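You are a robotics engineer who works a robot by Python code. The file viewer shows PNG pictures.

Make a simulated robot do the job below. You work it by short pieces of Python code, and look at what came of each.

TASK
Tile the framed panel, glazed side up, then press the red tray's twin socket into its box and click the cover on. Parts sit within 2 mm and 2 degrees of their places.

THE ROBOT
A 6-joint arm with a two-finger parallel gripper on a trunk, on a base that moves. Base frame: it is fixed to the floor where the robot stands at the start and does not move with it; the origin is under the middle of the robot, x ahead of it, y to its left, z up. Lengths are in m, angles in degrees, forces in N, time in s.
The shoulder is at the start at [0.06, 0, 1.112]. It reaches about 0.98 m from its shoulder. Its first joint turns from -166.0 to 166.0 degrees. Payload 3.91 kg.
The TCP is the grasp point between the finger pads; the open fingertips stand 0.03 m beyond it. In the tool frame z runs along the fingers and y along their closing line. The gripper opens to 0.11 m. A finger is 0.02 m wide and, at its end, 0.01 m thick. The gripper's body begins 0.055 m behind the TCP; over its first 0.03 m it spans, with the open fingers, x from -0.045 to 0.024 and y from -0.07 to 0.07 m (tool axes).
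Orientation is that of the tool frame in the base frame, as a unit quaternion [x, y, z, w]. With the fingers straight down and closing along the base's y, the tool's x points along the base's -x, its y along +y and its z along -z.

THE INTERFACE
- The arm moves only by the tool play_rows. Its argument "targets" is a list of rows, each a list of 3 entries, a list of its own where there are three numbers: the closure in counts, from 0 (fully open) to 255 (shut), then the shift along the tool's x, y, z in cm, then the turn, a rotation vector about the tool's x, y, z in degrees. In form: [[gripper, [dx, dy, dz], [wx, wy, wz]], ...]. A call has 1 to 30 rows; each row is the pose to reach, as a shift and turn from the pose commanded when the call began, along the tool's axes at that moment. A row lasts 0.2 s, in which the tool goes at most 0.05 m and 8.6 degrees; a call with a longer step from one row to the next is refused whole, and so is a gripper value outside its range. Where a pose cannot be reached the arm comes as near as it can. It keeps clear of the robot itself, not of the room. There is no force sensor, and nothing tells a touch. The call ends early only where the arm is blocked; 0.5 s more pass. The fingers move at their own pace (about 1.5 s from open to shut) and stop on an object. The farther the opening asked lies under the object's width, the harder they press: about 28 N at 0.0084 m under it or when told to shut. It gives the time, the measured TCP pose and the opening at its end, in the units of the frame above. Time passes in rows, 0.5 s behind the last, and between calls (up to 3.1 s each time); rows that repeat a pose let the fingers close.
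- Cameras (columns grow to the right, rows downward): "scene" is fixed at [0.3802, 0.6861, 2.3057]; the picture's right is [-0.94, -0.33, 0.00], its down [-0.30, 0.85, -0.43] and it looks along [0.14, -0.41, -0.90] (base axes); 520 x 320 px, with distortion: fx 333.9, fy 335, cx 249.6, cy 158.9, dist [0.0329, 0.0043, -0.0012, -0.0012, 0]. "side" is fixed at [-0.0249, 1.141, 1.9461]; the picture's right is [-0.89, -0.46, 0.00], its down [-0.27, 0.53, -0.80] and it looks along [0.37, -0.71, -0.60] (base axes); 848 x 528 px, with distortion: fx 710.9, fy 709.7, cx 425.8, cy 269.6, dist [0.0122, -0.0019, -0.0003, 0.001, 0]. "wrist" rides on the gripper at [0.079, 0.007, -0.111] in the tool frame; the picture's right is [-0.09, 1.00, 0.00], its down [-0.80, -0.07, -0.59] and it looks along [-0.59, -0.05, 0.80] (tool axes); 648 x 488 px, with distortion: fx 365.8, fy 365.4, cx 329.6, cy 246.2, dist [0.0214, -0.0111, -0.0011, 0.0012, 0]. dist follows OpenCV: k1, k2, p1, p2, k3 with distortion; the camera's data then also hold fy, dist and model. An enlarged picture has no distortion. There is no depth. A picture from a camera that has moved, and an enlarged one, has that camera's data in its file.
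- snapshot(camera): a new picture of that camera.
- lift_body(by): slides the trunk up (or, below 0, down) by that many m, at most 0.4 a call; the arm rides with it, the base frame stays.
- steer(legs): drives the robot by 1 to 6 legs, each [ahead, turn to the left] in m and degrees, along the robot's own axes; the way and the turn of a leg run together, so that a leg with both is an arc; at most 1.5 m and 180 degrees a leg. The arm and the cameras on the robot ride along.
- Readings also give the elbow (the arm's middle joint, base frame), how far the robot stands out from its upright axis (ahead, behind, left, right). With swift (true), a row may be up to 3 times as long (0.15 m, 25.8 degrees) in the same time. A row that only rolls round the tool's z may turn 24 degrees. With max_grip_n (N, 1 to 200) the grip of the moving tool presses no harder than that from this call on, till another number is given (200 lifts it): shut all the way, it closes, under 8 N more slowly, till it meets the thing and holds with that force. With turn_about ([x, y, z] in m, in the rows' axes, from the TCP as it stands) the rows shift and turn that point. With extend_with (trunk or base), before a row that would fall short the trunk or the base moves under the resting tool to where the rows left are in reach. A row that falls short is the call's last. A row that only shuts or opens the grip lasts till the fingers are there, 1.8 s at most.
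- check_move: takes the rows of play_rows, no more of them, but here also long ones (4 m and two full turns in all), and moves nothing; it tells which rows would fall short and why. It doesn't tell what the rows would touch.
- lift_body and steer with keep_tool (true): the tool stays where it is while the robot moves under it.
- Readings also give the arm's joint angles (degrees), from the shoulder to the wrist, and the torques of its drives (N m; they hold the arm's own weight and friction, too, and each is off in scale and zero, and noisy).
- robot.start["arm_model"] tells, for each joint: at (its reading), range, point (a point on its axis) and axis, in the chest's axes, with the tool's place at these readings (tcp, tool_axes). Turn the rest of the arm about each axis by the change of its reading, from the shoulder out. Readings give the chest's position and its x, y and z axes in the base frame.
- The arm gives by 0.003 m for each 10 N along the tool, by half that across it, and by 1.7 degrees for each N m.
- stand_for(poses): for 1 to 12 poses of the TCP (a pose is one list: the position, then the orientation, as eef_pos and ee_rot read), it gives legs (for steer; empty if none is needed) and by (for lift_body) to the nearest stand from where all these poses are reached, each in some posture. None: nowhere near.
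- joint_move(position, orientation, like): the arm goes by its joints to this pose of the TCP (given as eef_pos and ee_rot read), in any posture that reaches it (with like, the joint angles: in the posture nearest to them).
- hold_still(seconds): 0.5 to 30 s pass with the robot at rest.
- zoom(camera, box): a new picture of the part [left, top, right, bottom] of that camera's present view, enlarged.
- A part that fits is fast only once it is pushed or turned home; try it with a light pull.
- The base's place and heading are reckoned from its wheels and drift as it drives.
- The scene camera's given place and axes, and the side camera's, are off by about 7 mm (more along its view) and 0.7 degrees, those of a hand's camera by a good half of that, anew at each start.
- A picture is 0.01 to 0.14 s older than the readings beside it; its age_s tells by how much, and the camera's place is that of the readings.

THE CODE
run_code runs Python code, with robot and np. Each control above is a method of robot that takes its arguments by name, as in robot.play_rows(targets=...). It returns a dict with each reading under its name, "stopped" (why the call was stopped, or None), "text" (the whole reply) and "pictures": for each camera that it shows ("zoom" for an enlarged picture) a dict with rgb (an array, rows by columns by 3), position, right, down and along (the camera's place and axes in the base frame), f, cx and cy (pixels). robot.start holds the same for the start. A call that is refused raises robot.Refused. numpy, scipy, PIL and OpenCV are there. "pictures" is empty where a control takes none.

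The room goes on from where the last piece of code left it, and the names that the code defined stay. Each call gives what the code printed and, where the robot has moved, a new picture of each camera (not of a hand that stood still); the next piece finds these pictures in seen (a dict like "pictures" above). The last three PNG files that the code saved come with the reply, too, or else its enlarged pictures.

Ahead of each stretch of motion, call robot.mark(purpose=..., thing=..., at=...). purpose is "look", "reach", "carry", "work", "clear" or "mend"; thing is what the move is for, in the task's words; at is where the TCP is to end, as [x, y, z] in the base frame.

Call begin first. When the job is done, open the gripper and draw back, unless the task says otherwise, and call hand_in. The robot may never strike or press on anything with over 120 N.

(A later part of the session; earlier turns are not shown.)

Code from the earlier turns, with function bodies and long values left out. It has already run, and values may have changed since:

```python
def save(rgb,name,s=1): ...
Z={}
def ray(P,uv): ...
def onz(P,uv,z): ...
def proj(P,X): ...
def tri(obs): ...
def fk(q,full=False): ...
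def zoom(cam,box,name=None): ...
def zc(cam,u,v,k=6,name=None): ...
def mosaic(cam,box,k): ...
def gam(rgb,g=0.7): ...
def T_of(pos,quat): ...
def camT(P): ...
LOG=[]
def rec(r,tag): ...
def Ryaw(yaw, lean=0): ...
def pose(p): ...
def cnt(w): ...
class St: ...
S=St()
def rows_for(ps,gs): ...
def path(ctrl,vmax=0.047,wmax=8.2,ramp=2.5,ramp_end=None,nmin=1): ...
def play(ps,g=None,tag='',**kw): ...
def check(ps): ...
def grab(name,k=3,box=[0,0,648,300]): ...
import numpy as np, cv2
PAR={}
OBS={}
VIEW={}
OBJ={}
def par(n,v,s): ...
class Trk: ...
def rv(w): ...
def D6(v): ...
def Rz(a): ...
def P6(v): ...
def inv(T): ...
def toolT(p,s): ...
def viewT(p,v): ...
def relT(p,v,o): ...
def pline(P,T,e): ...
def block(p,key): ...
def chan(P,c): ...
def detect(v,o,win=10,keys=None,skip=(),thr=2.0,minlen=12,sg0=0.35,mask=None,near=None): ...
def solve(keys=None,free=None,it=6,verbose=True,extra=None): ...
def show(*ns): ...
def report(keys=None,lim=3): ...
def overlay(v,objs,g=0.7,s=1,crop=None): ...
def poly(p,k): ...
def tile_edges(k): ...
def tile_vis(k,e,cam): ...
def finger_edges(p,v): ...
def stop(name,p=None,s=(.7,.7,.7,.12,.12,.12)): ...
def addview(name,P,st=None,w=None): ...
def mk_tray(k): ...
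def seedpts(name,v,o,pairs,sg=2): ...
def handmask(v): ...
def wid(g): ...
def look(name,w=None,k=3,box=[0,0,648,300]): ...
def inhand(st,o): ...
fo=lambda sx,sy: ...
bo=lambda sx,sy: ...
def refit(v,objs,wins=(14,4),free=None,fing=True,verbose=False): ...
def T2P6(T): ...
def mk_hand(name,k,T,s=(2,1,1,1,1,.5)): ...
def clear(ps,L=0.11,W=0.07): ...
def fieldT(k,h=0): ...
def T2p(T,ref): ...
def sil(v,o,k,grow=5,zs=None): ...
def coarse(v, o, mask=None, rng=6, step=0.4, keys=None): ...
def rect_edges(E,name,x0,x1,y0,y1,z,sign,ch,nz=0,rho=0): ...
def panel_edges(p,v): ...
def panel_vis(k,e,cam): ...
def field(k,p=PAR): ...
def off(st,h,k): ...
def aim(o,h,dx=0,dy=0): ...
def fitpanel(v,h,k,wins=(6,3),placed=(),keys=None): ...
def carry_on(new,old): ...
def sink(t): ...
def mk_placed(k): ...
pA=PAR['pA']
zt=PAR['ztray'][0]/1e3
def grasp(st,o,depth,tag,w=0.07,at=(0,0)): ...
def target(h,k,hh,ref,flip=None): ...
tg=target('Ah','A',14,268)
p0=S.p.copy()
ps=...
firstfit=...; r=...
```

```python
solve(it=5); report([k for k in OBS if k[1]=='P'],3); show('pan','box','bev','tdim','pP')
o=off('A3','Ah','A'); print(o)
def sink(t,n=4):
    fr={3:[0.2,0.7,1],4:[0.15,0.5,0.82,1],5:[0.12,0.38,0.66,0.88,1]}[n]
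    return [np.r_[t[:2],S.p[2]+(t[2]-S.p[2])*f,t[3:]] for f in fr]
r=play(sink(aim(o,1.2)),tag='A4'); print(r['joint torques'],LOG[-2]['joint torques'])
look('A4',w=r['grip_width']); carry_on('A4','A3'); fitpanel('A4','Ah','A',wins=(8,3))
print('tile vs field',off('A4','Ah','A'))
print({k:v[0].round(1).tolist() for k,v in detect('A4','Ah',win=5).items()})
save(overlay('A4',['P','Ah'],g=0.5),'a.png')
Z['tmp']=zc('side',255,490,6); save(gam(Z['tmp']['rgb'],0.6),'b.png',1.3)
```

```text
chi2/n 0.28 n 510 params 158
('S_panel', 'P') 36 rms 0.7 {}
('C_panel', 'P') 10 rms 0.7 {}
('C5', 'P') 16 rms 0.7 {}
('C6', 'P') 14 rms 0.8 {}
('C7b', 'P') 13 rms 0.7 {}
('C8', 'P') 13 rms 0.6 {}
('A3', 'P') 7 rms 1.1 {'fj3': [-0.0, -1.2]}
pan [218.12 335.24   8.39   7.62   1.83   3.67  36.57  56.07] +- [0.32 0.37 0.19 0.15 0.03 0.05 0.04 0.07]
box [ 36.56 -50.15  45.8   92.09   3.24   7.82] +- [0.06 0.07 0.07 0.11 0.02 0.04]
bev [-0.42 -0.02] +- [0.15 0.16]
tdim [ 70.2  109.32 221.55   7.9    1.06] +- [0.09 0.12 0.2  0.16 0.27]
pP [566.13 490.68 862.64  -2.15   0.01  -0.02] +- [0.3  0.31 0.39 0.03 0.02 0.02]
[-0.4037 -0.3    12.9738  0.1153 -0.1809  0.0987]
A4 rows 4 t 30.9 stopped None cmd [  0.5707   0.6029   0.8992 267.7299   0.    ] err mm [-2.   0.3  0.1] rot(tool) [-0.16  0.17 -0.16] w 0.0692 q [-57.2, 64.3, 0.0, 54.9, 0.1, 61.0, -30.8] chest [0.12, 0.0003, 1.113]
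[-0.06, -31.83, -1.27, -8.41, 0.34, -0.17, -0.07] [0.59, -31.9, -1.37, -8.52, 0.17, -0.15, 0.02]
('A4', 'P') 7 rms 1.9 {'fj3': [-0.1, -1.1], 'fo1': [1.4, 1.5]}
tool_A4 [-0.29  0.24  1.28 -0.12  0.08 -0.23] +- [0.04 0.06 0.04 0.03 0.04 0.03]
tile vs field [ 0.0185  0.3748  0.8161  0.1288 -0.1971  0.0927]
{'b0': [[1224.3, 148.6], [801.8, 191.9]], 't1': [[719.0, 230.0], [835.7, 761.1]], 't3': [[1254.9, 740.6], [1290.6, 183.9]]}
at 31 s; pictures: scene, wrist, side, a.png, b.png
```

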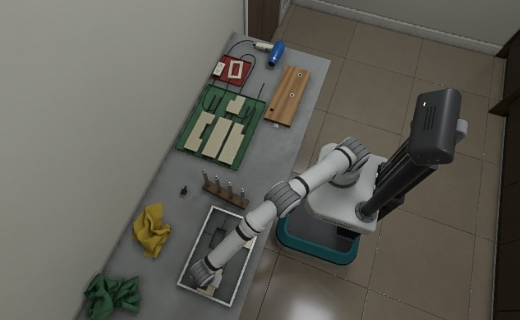

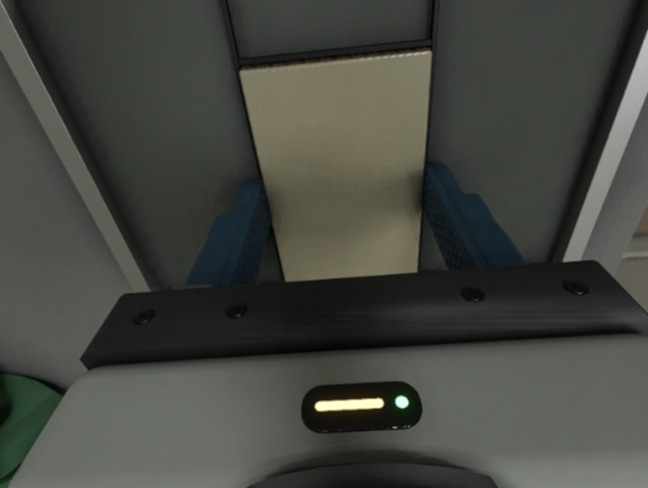

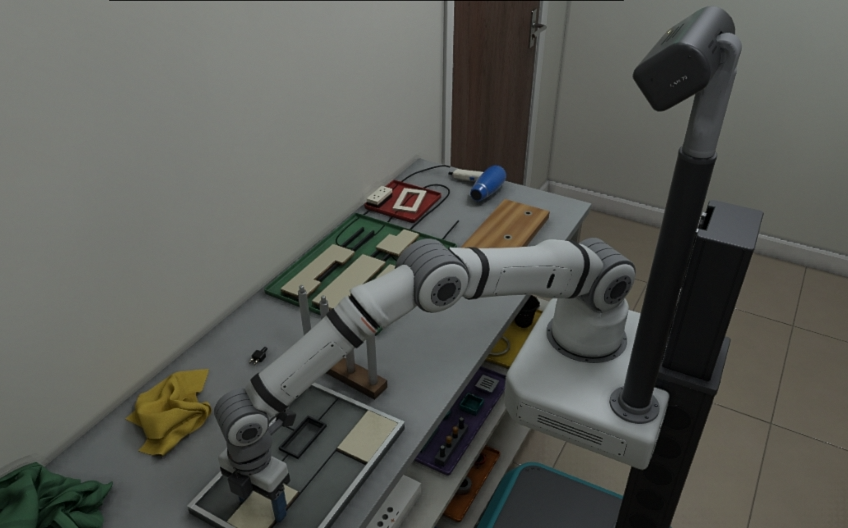

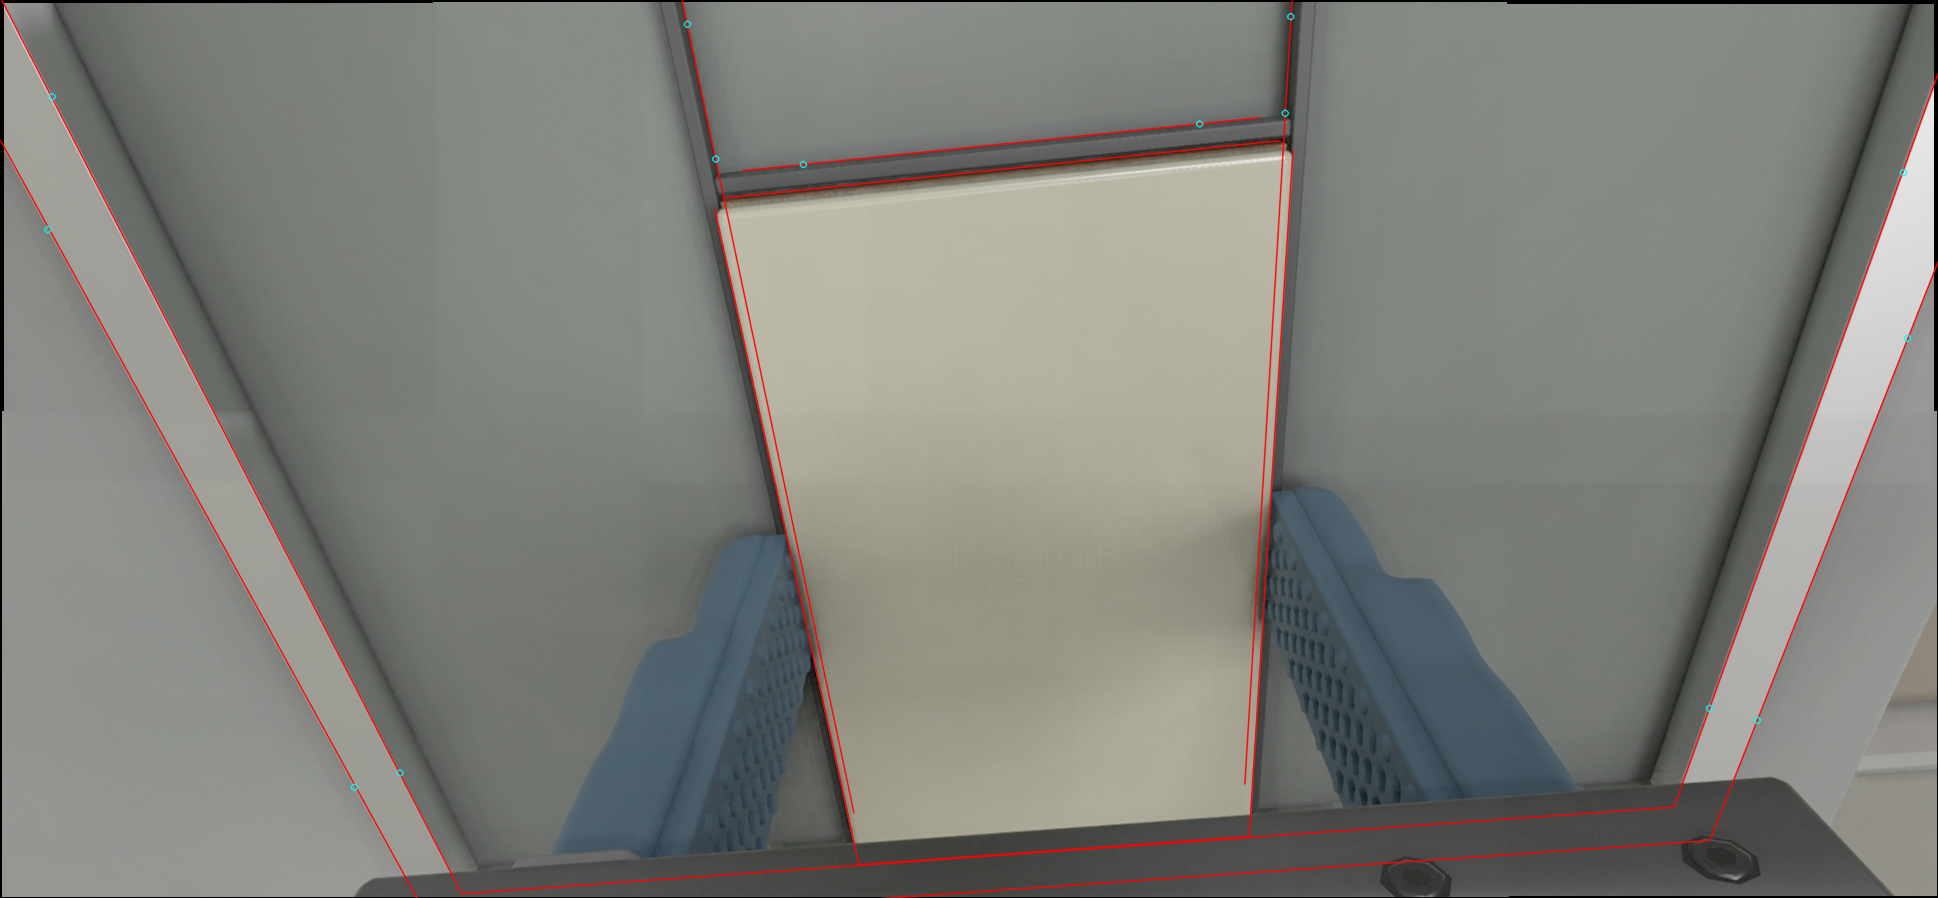

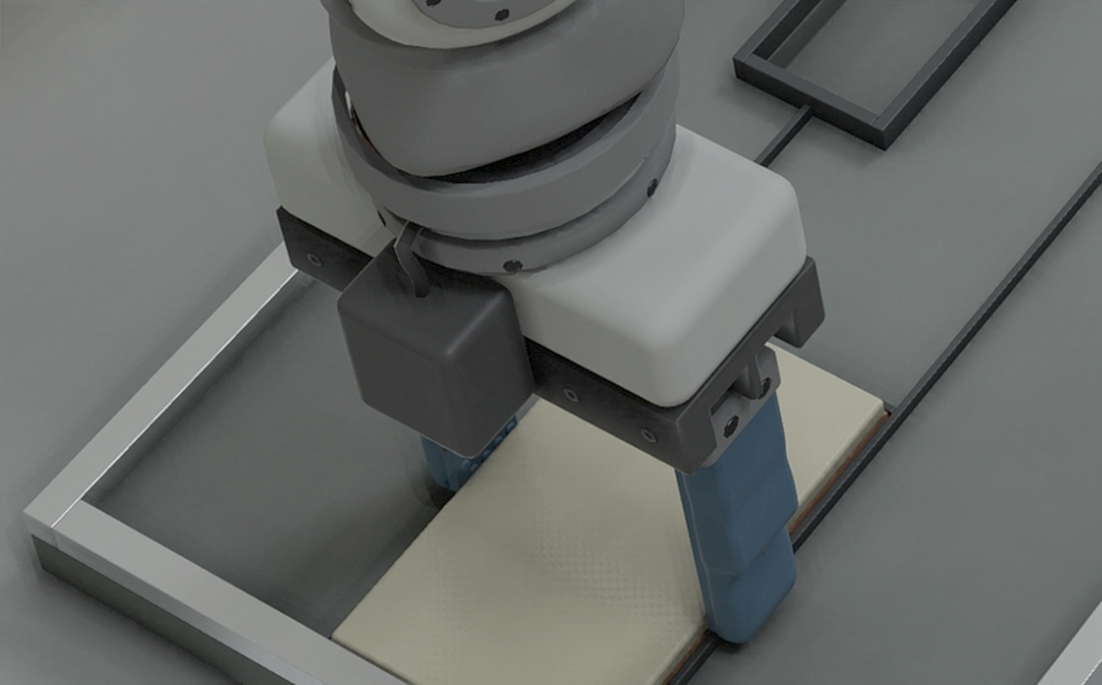

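```python
robot.mark(purpose='clear',thing='second small plain tile',at=list(S.p[:3]))
r=play([S.p],g=cnt(0.077),tag='A5')
mk_placed('A')
def pregrasp(k,ref,at=(0,0),h=0.009):
    T=OBJ[k]['pose'](PAR); c=T[:3,:3]@np.array([at[0],at[1],0])*1e-3+T[:3,3]; yaw=PAR['p'+k][2]+90; yaw=ref+(yaw-ref+90)%180-90
    return np.array([c[0],c[1],c[2]+0.03+h,yaw,0])
def fittray(v,k,others):
    d=coarse(v,k,rng=4); print('coarse',d); PAR['tool_'+v][:3]-=inv(toolT(PAR,v))[:3,:3]@OBJ[k]['pose'](PAR)[:3,:3]@np.r_[d,0]
    refit(v,k+others,wins=(7,3),fing=False); report([(v,o) for o in k+others]); show('tool_'+v); print(inhand(v,k))
tg=pregrasp('B',268,(0,-3)); print(tg)
robot.mark(purpose='reach',thing='small notched tile',at=list(tg[:3]-[0,0,0.012]))
p0=S.p.copy()
ps=path([[p0[0],p0[1],0.99,p0[3]],[0.585,0.53,1.15,p0[3]],[0.66,0.12,1.16,tg[3]],[0.755,-0.19,1.06,tg[3]],[tg[0],tg[1],0.97,tg[3]],tg],ramp=2,ramp_end=4)
print(len(ps),clear(ps,0.02,0.09))
if clear(ps,0.02,0.09)[0]>0.03:
    r=play(ps,tag='B1'); look('B1'); fittray('B1','B','EF')
    save(overlay('B1',['B','E','F','D','fing']),'a.png')
    Z['tmp']=mosaic('side',[185,400,400,528],6); save(gam(Z['tmp']['rgb'],0.6),'b.png')
```

```text
A5 rows 1 t 31.4 stopped None cmd [  0.5707   0.6029   0.8992 267.7299   0.    ] err mm [-2.1  1.7  0. ] rot(tool) [ 0.32 -0.01 -0.16] w 0.0773 q [-57.2, 64.0, 0.0, 55.4, -0.3, 60.5, -30.6] chest [0.12, 0.0002, 1.113]
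[  0.7613  -0.2262   0.9133 267.8108   0.    ]
27 (0.064, array([  0.642,   0.233,   1.149, 267.784,   0.   ]))
B1 rows 27 t 37.1 stopped None cmd [  0.7613  -0.2262   0.9133 267.8108   0.    ] err mm [-1.   1.2 -0.8] rot(tool) [ 0.24 -0.09 -0.08] w 0.0773 q [21.3, 49.1, 0.0, 84.3, 0.1, 46.3, -109.3] chest [0.1201, 0.0001, 1.113]
coarse [ 0.8 -0. ]
('B1', 'B') 6 rms 0.5 {}
tool_B1 [ 0.09 -0.54 -0.66  0.13  0.02 -0.08] +- [0.06 0.07 0.09 0.09 0.08 0.03]
[[-0.0014  1.      0.0003  0.0029]
 [ 1.      0.0014 -0.0022  0.0006]
 [-0.0022  0.0003 -1.      0.0397]
 [ 0.      0.      0.      1.    ]]
at 37 s; pictures: scene, wrist, side, a.png, b.png
```

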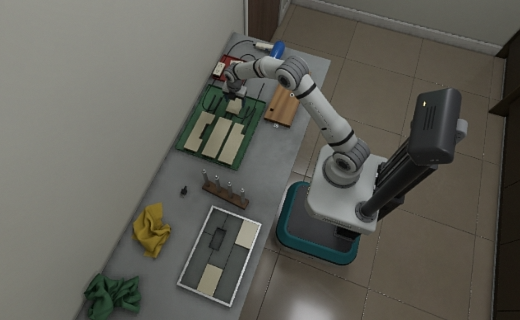

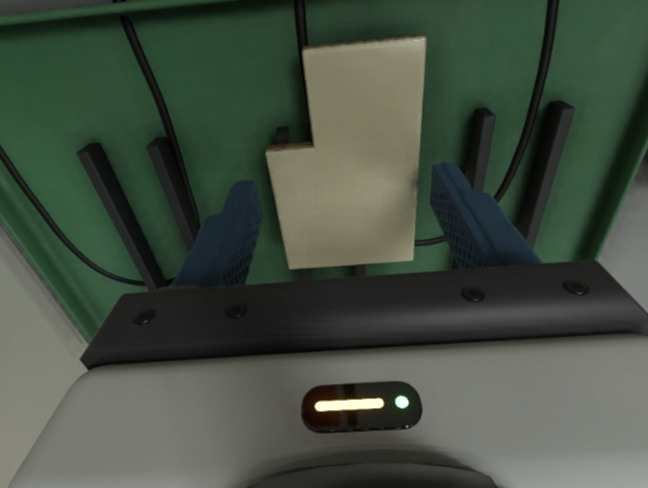

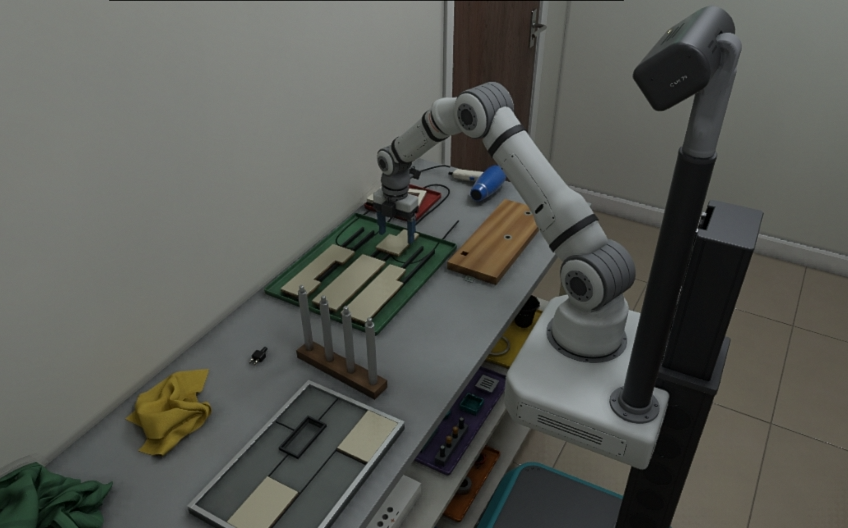

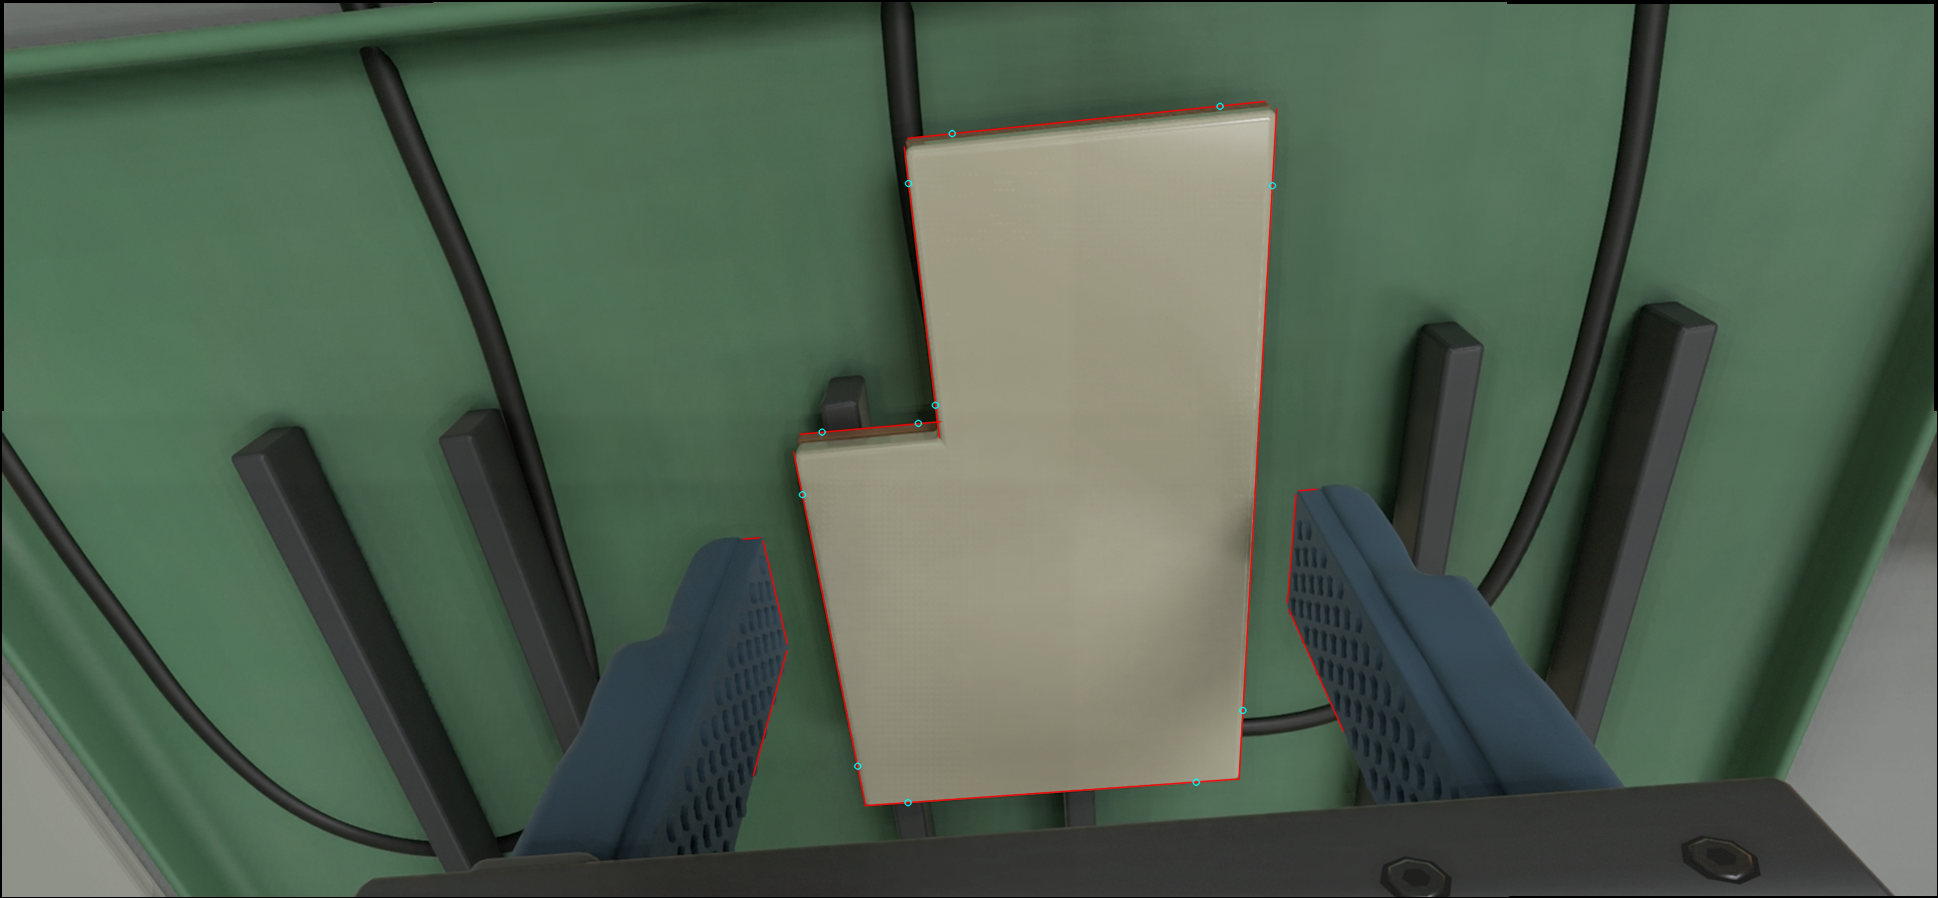

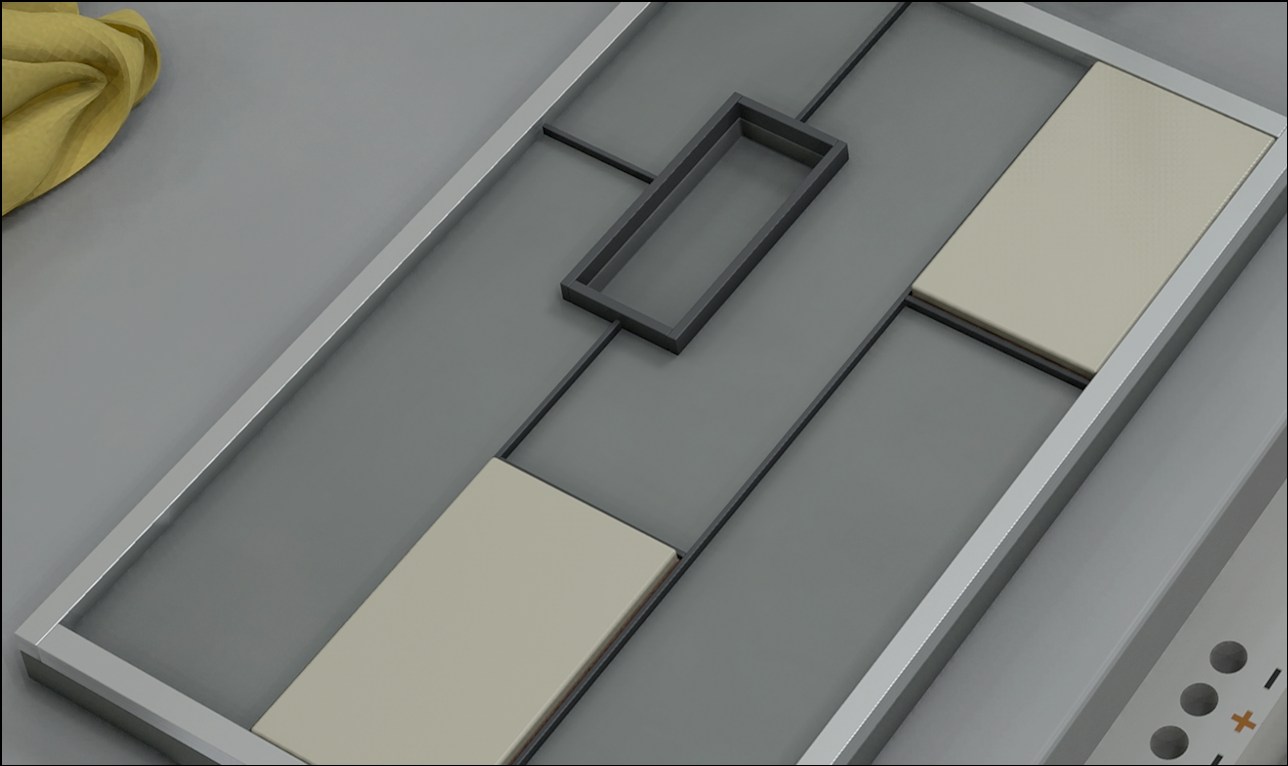

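```python
solve(it=4); show('wrist','tdim','nB'); print(inhand('B1','B')[:3,3])
r=grasp('B1','B',2.7,'B2',at=(0,-3))
look('B2',w=r['grip_width']); carry_on('B2','B1')
mk_hand('Bh','B',inhand('B2','B'),s=(1,1,1,.3,.3,.5)); refit('B2',['Bh'],wins=(10,3),free=['hBh'],fing=False); show('hBh'); print(OBJ['Bh']['pose'](PAR),OBS[('B2','Bh')].keys()); report([('B2','Bh')])
save(overlay('B2',['Bh','fing']),'a.png')
```

```text
chi2/n 0.31 n 536 params 170
wrist [-6.82  5.62 -6.85  0.28  0.12  0.43] +- [0.12 0.13 0.21 0.04 0.04 0.02]
tdim [ 70.18 109.28 221.48   7.94   1.11] +- [0.08 0.11 0.19 0.16 0.27]
nB [22.29 39.28] +- [0.04 0.05]
[0.0029 0.0006 0.0396]
B2 rows 5 t 38.9 stopped None cmd [  0.7607  -0.2261   0.901  267.7323   0.    ] err mm [-1.3  1.9 -0.3] rot(tool) [ 0.24 -0.09 -0.16] w 0.0695 q [21.3, 50.2, 0.0, 84.4, 0.1, 45.2, -109.4] chest [0.12, 0.0, 1.113]
hBh [-0.02 -0.45  0.07  0.05 -0.11 -0.06] +- [0.03 0.03 0.1  0.15 0.18 0.03]
[[-0.0011  1.     -0.0006  0.0025]
 [ 1.      0.0011 -0.0037 -0.    ]
 [-0.0037 -0.0006 -1.      0.0272]
 [ 0.      0.      0.      1.    ]] dict_keys(['t1', 'b2', 't3', 'b4', 't5'])
('B2', 'Bh') 5 rms 0.3 {}
at 39 s; pictures: scene, wrist, side, a.png
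```

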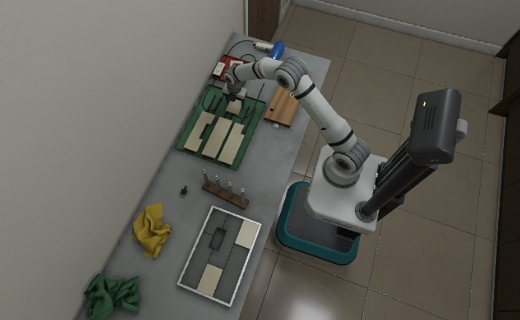

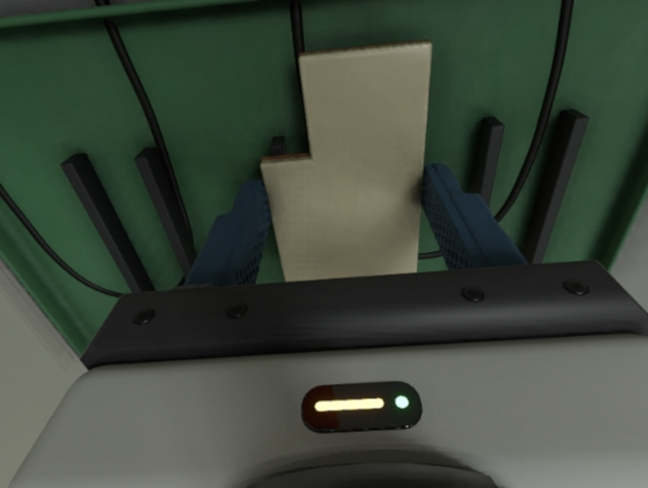

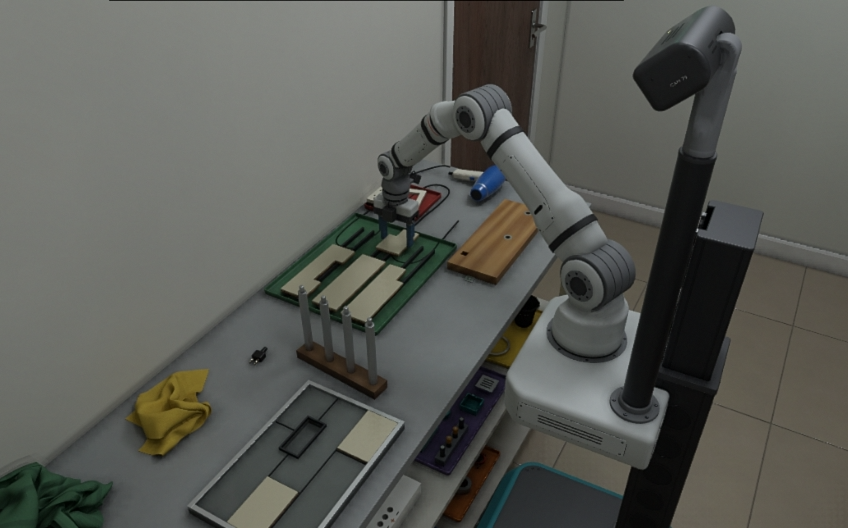

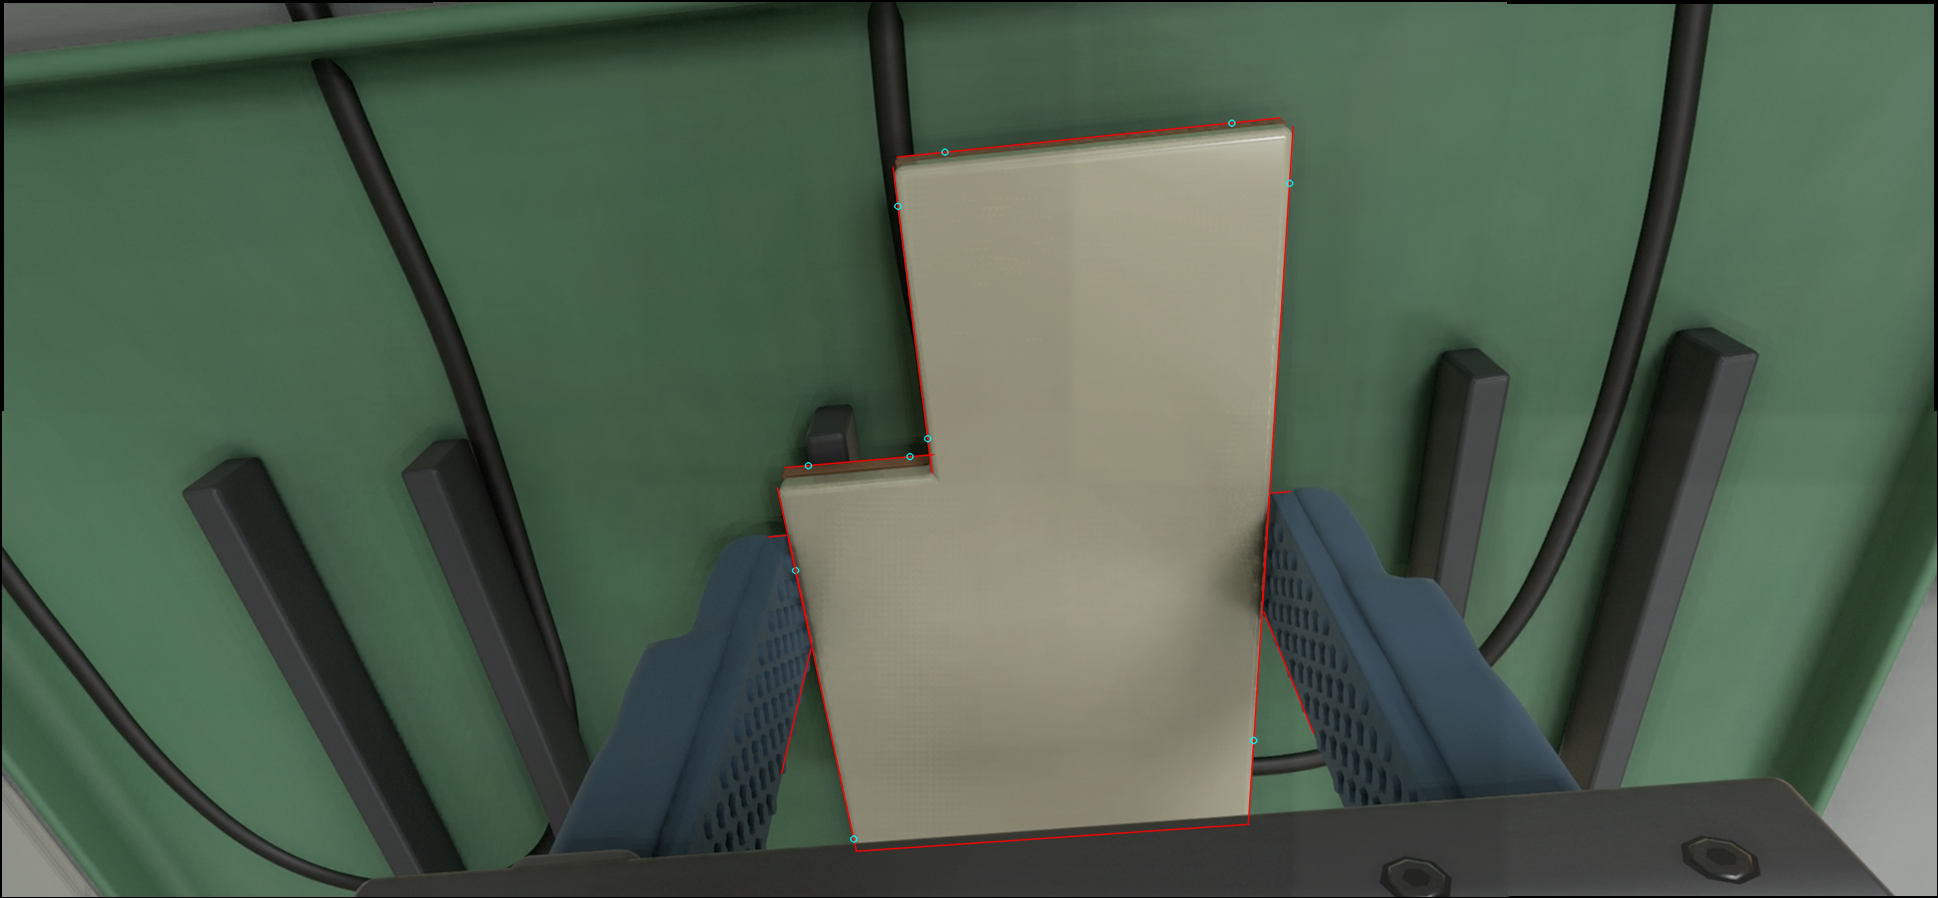

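```python
tg=target('Bh','B',13,88); print(tg)
robot.mark(purpose='carry',thing='small notched tile',at=list(tg[:3]-[0,0,0.008]))
p0=S.p.copy()
ps=path([[p0[0],p0[1],0.96,p0[3]],[0.73,-0.13,1.08,225],[0.67,0.10,1.17,155],[tg[0],0.41,1.19,tg[3]],[tg[0],tg[1],1.0,tg[3]],tg],ramp=2,ramp_end=3.5,wmax=8.45)
print(len(ps),clear(ps),check(ps[:30]))
def carry(ps,tag,h,k,placed=()):
    r=play(ps,tag=tag); look(tag,w=r['grip_width'])
    firstfit(tag,h,k,placed)
    print('tile vs field',off(tag,h,k))
    ref=[kk for kk in OBS if kk[1]==h][0]
    E=OBJ[h]['edges'](PAR,tag); T=relT(PAR,tag,h); P=VIEW[tag]
    for kk,(pts,sg) in detect(tag,h,win=5).items():
        m=pline(P,T,E[kk])[2]; print(kk,((pts[:,0]-P['cx'])*m[0]+(pts[:,1]-P['cy'])*m[1]+P['f']*m[2]).round(1),end=' ')
    save(overlay(tag,['P',h],g=0.5),'a.png')
    return r
if clear(ps)[0]>0.03 and len(ps)<=30:
    r=carry(ps,'B3','Bh','B',['Cp','Ap'])
```

```text
[ 0.635   0.3733  0.911  87.8979  0.    ]
29 (0.053, array([ 0.639,  0.36 ,  1.118, 95.754,  0.   ])) every row is in reach
B3 rows 29 t 45.1 stopped None cmd [ 0.635   0.3733  0.911  87.8979  0.    ] err mm [ 0.1  0.8 -1.2] rot(tool) [-0.09 -0.24 -0.32] w 0.0694 q [-39.5, 45.7, 0.0, 92.3, -0.2, 42.2, 131.5] chest [0.12, 0.0002, 1.113]
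coarse [-1.2 -0.8]
('B3', 'P') 13 rms 1.6 {'fj1': [0.8, 1.1], 'fo1': [0.2, 2.2], 'rua1': [-0.9, -1.1]}
tool_B3 [ 0.76  0.93  1.1   0.03 -0.27 -0.22] +- [0.04 0.04 0.07 0.03 0.04 0.02]
tile vs field [ 0.9916  0.6345 11.884   0.22   -0.2544 -0.1558]
t1 [-3.5  0.7] b2 [-1.2 -1.1] t3 [0.1 0.1] b4 [-0.9 -1.1] t5 [-4.5 -4.3]
at 45 s; pictures: scene, wrist, side, a.png
```

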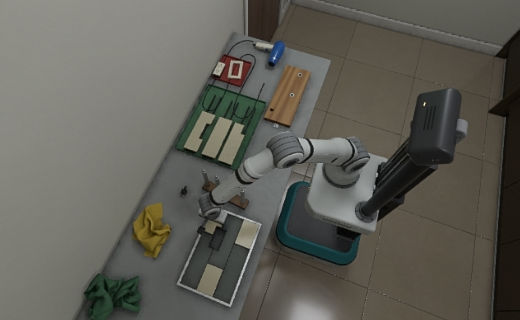

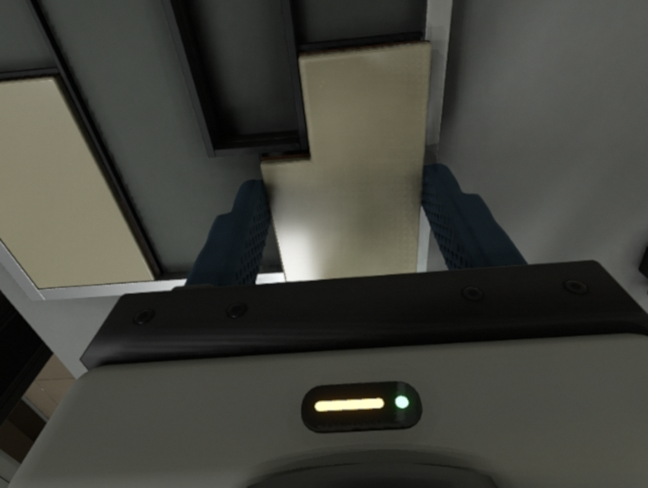

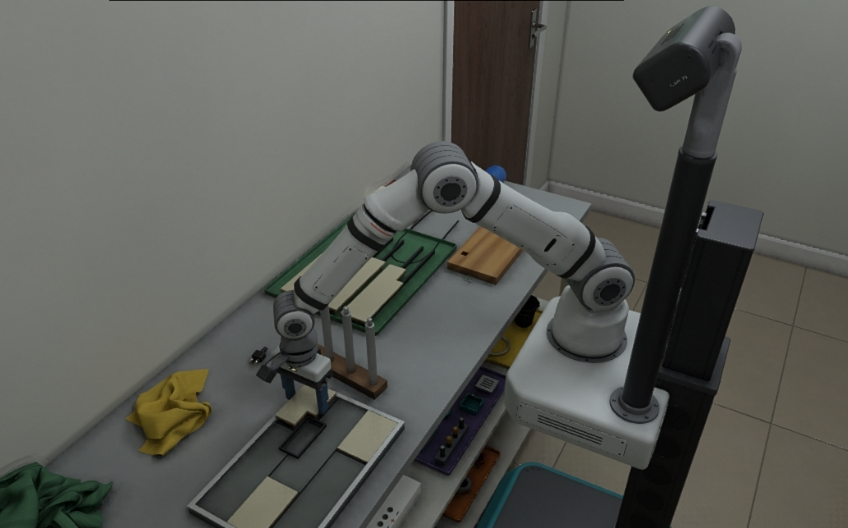

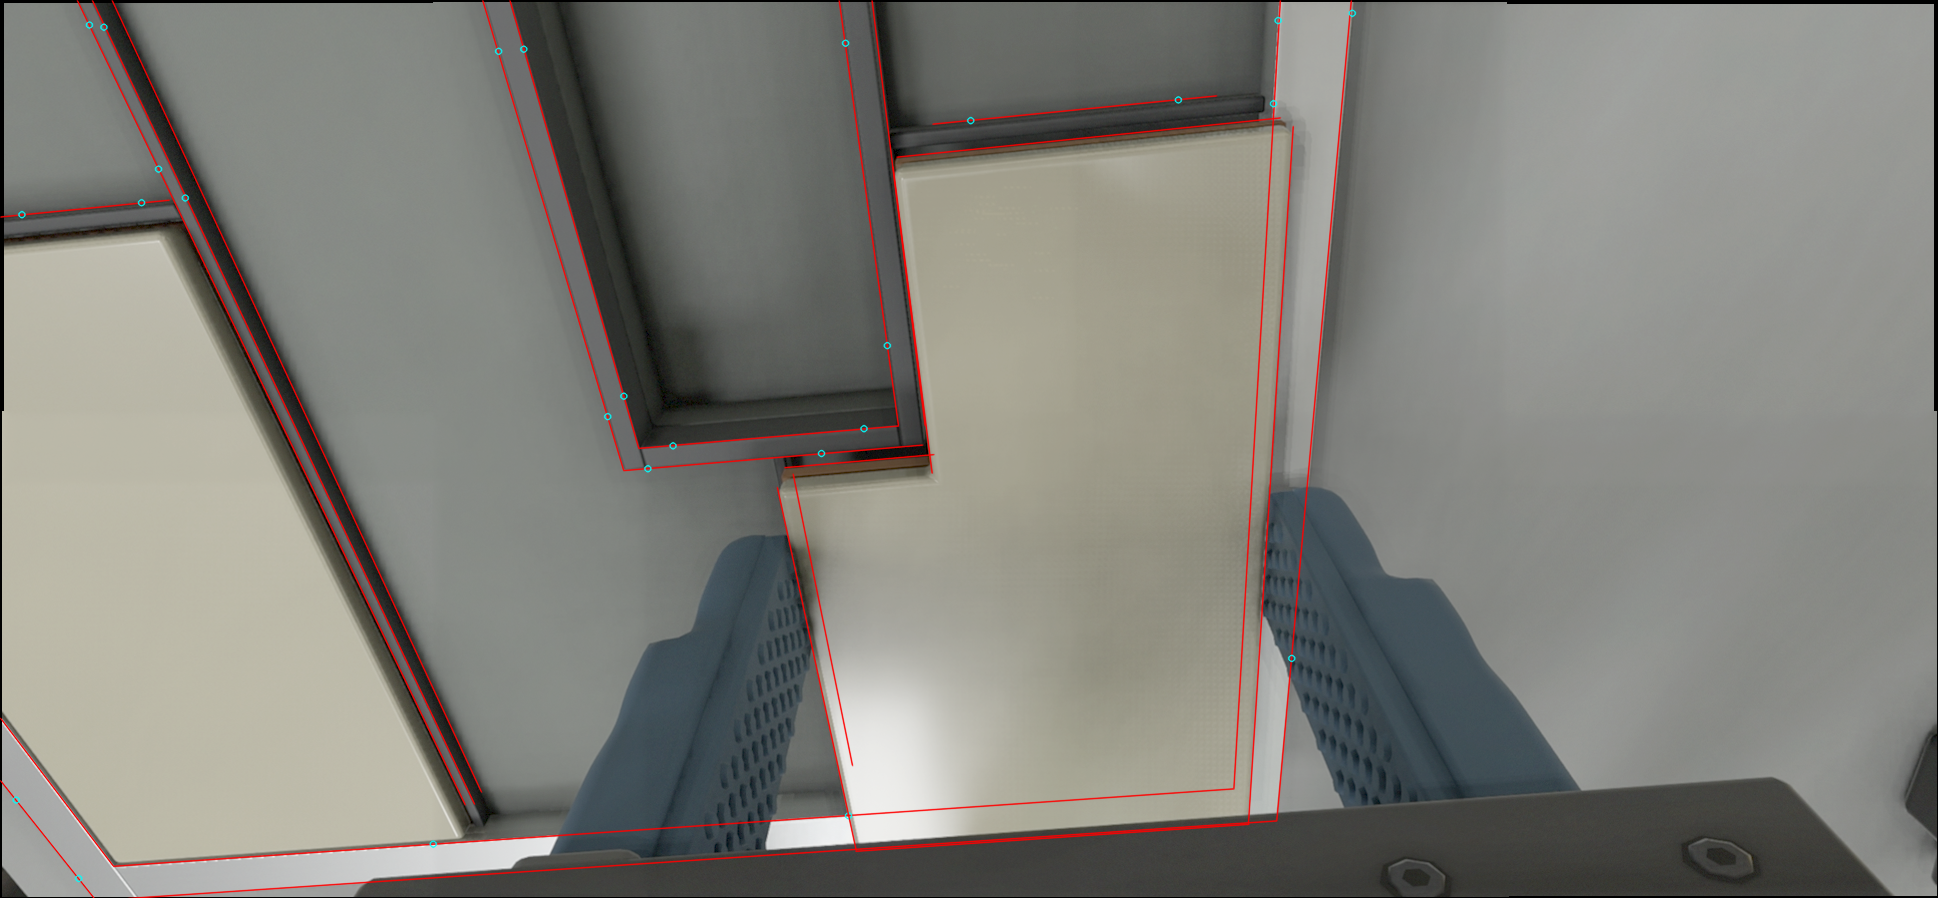

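```python
for k in [('A4','P')]: OBS.pop(k,None)
solve(it=4); show('pan','box','bev','tdim'); o=off('B3','Bh','B'); print(o)
def step(tag,prev,h,k,hh,placed=(),n=3,dx=0,dy=0,corr=True):
    o=off(prev,h,k)
    if not corr: o=o*np.array([0,0,1,0,0,0])
    t=aim(o,hh,dx,dy)
    r=play(sink(t,n) if n>2 else [np.r_[t[:2],(t[2]+S.p[2])/2,t[3:]],t],tag=tag); print('torques',r['joint torques'],LOG[-2]['joint torques'])
    look(tag,w=r['grip_width']); carry_on(tag,prev); fitpanel(tag,h,k,wins=(7,3),placed=placed)
    print('tile vs field',off(tag,h,k))
    E=OBJ[h]['edges'](PAR,tag); T=relT(PAR,tag,h); P=VIEW[tag]
    for kk,(pts,sg) in detect(tag,h,win=5).items():
        m=pline(P,T,E[kk])[2]; print(kk,((pts[:,0]-P['cx'])*m[0]+(pts[:,1]-P['cy'])*m[1]+P['f']*m[2]).round(1),end=' ')
    save(overlay(tag,['P',h],g=0.5),'a.png'); return r
r=step('B4','B3','Bh','B',9.0,['Cp','Ap'],n=2)
```

```text
chi2/n 0.31 n 558 params 176
pan [217.88 334.97   8.5    7.64   1.79   3.72  36.55  56.04] +- [0.3  0.35 0.17 0.14 0.02 0.04 0.04 0.07]
box [ 36.59 -50.15  45.78  92.05   3.24   7.8 ] +- [0.05 0.06 0.06 0.11 0.02 0.04]
bev [-0.33  0.04] +- [0.15 0.15]
tdim [ 70.17 109.28 221.47   7.93   1.11] +- [0.08 0.11 0.19 0.16 0.26]
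[ 1.035   0.5837 11.8357  0.2184 -0.2211 -0.133 ]
B4 rows 2 t 45.9 stopped None cmd [ 0.634   0.3727  0.9082 87.6794  0.    ] err mm [-1.7  2.3 -0.3] rot(tool) [ 0.08 -0.24 -0.05] w 0.0694 q [-39.5, 45.7, 0.0, 92.7, -0.2, 41.8, 132.0] chest [0.1201, 0.0002, 1.113]
torques [0.77, -26.58, -1.22, -7.27, 0.32, -0.22, -0.03] [1.0, -26.35, -1.12, -7.21, 0.25, -0.2, -0.07]
('B4', 'P') 12 rms 1.6 {'fo1': [0.5, 2.3]}
tool_B4 [ 0.39  0.07  1.25  0.06 -0.21  0.05] +- [0.05 0.04 0.08 0.03 0.04 0.02]
tile vs field [-0.7458 -0.238   8.8962 -0.2796 -0.2235 -0.1052]
t1 [-3.8  0.7] b2 [-1.3 -1.1] t3 [-0.1 -0. ] b4 [-1.  -1.5] t5 [-4.5 -4.3]
at 46 s; pictures: scene, wrist, side, a.png
```

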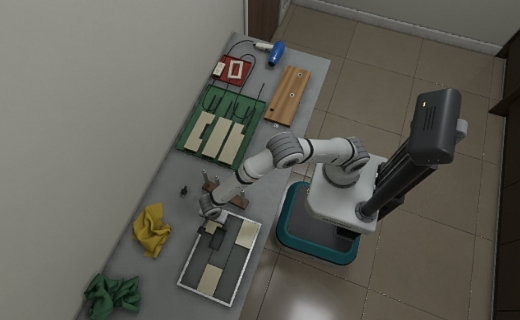

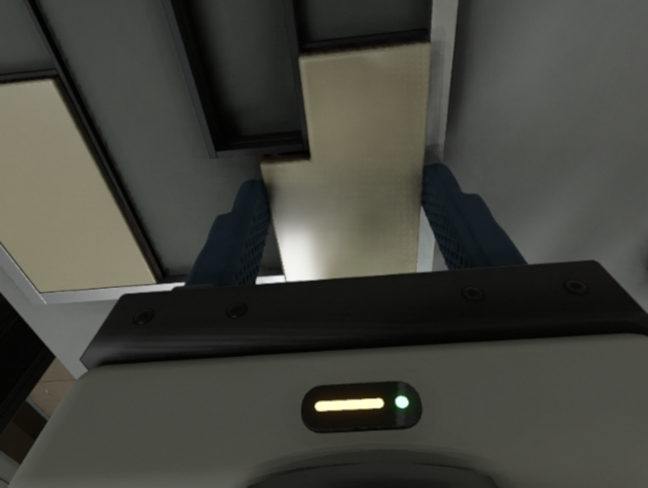

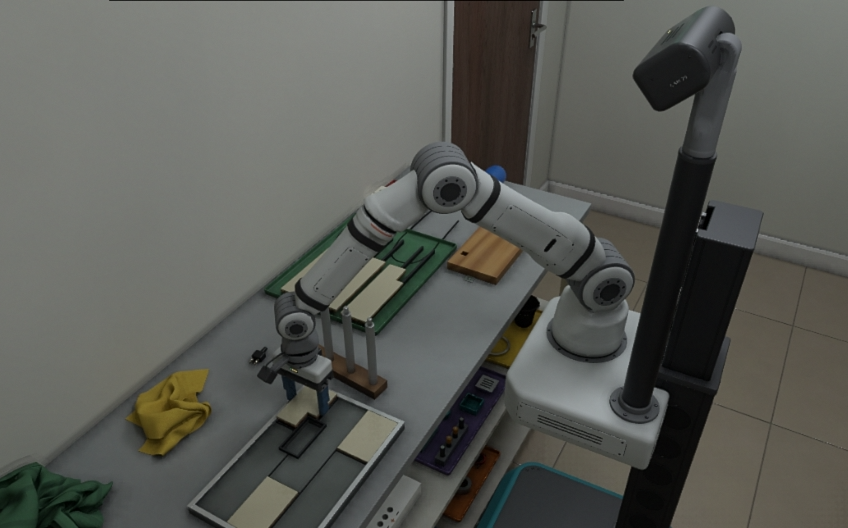

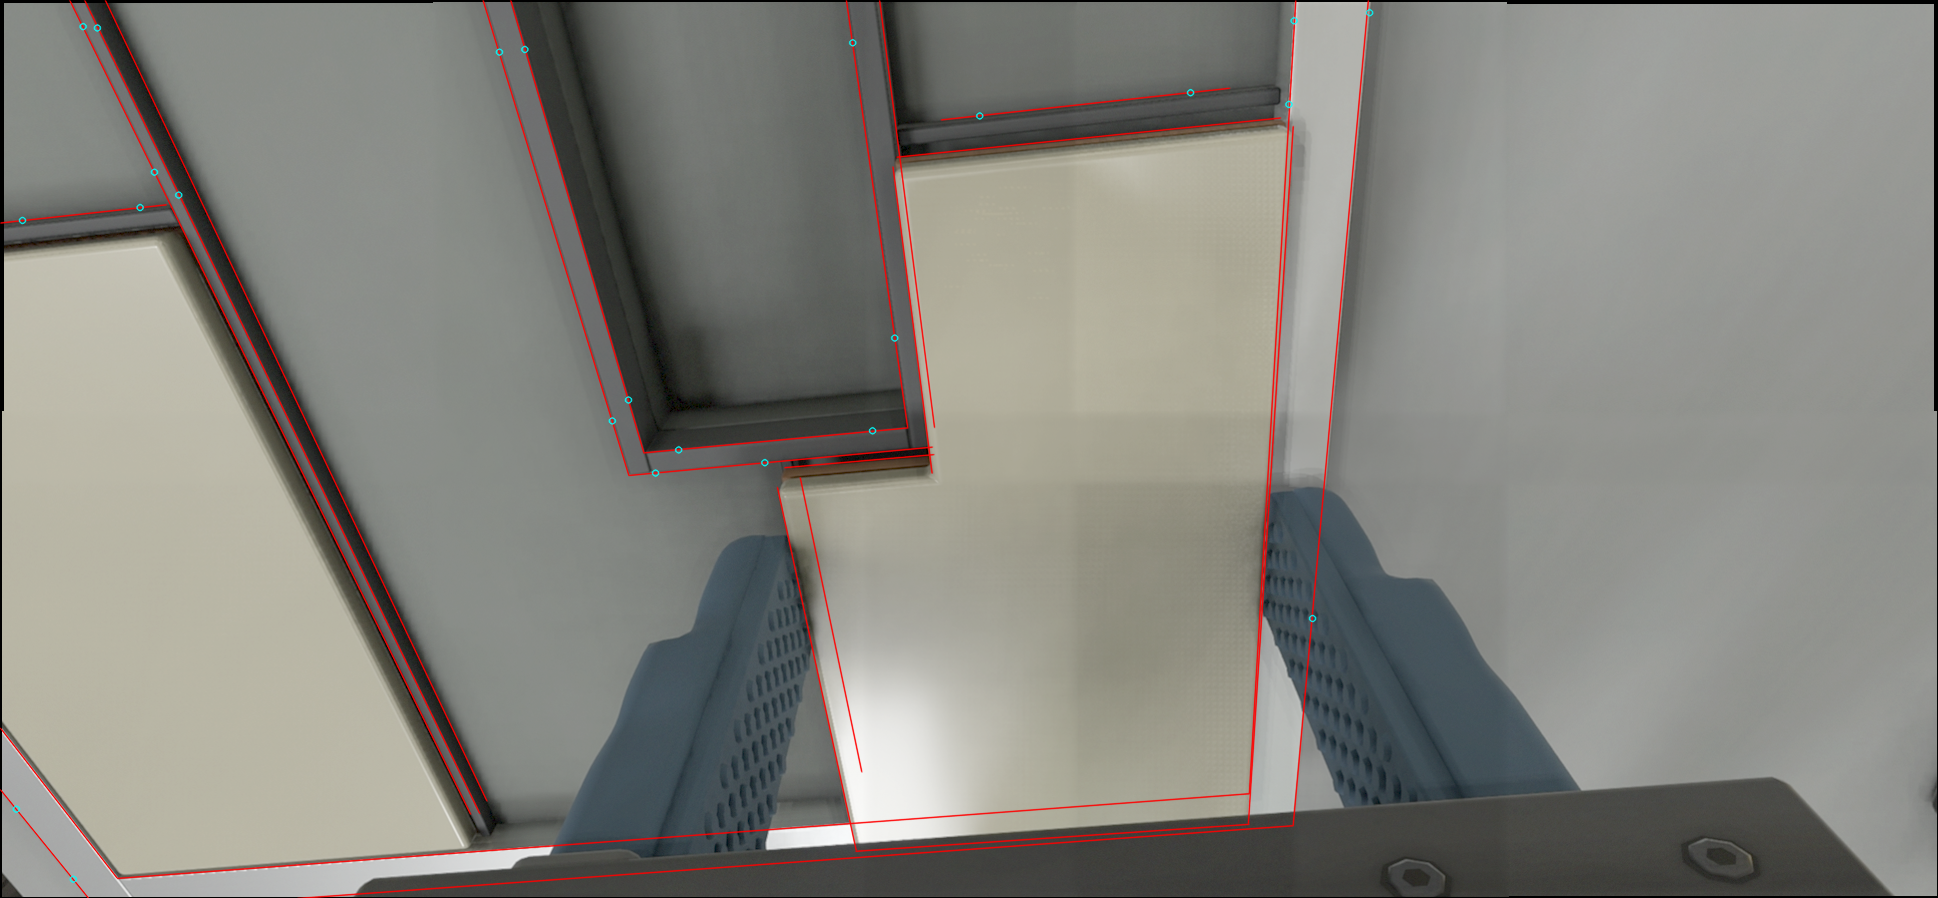

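```python
o=off('B4','Bh','B'); t=aim(o,8.3,0.05,0.0)
z0=S.p[2]; r=play([np.r_[t[:2],z0+(t[2]-z0)*f,t[3:]] for f in (0.33,0.66,1)],tag='B5')
def relook(tag,prev,h,k,placed=()):
    look(tag,w=S.r['grip_width']); carry_on(tag,prev); fitpanel(tag,h,k,wins=(7,3),placed=placed); print('tile vs field',off(tag,h,k))
relook('B5','B4','Bh','B',['Cp','Ap'])
Z['tmp']=mosaic('wrist',[240,20,456,182],6); save(gam(Z['tmp']['rgb'],0.5),'a.png')
```

```text
B5 rows 3 t 47.0 stopped None cmd [ 0.6348  0.3729  0.9076 87.9591  0.    ] err mm [-2.2  1.7 -1. ] rot(tool) [ 0.07 -0.41 -0.26] w 0.0694 q [-39.5, 45.9, 0.0, 92.4, -0.2, 41.8, 131.5] chest [0.12, 0.0002, 1.113]
('B5', 'P') 12 rms 1.6 {'fo1': [0.4, 2.3]}
tool_B5 [ 0.74  0.16  1.22  0.07 -0.18 -0.17] +- [0.05 0.04 0.08 0.03 0.04 0.02]
tile vs field [ 0.1162  0.3571  8.3331  0.2228 -0.1994 -0.0969]
at 47 s; pictures: scene, wrist, side, a.png
```

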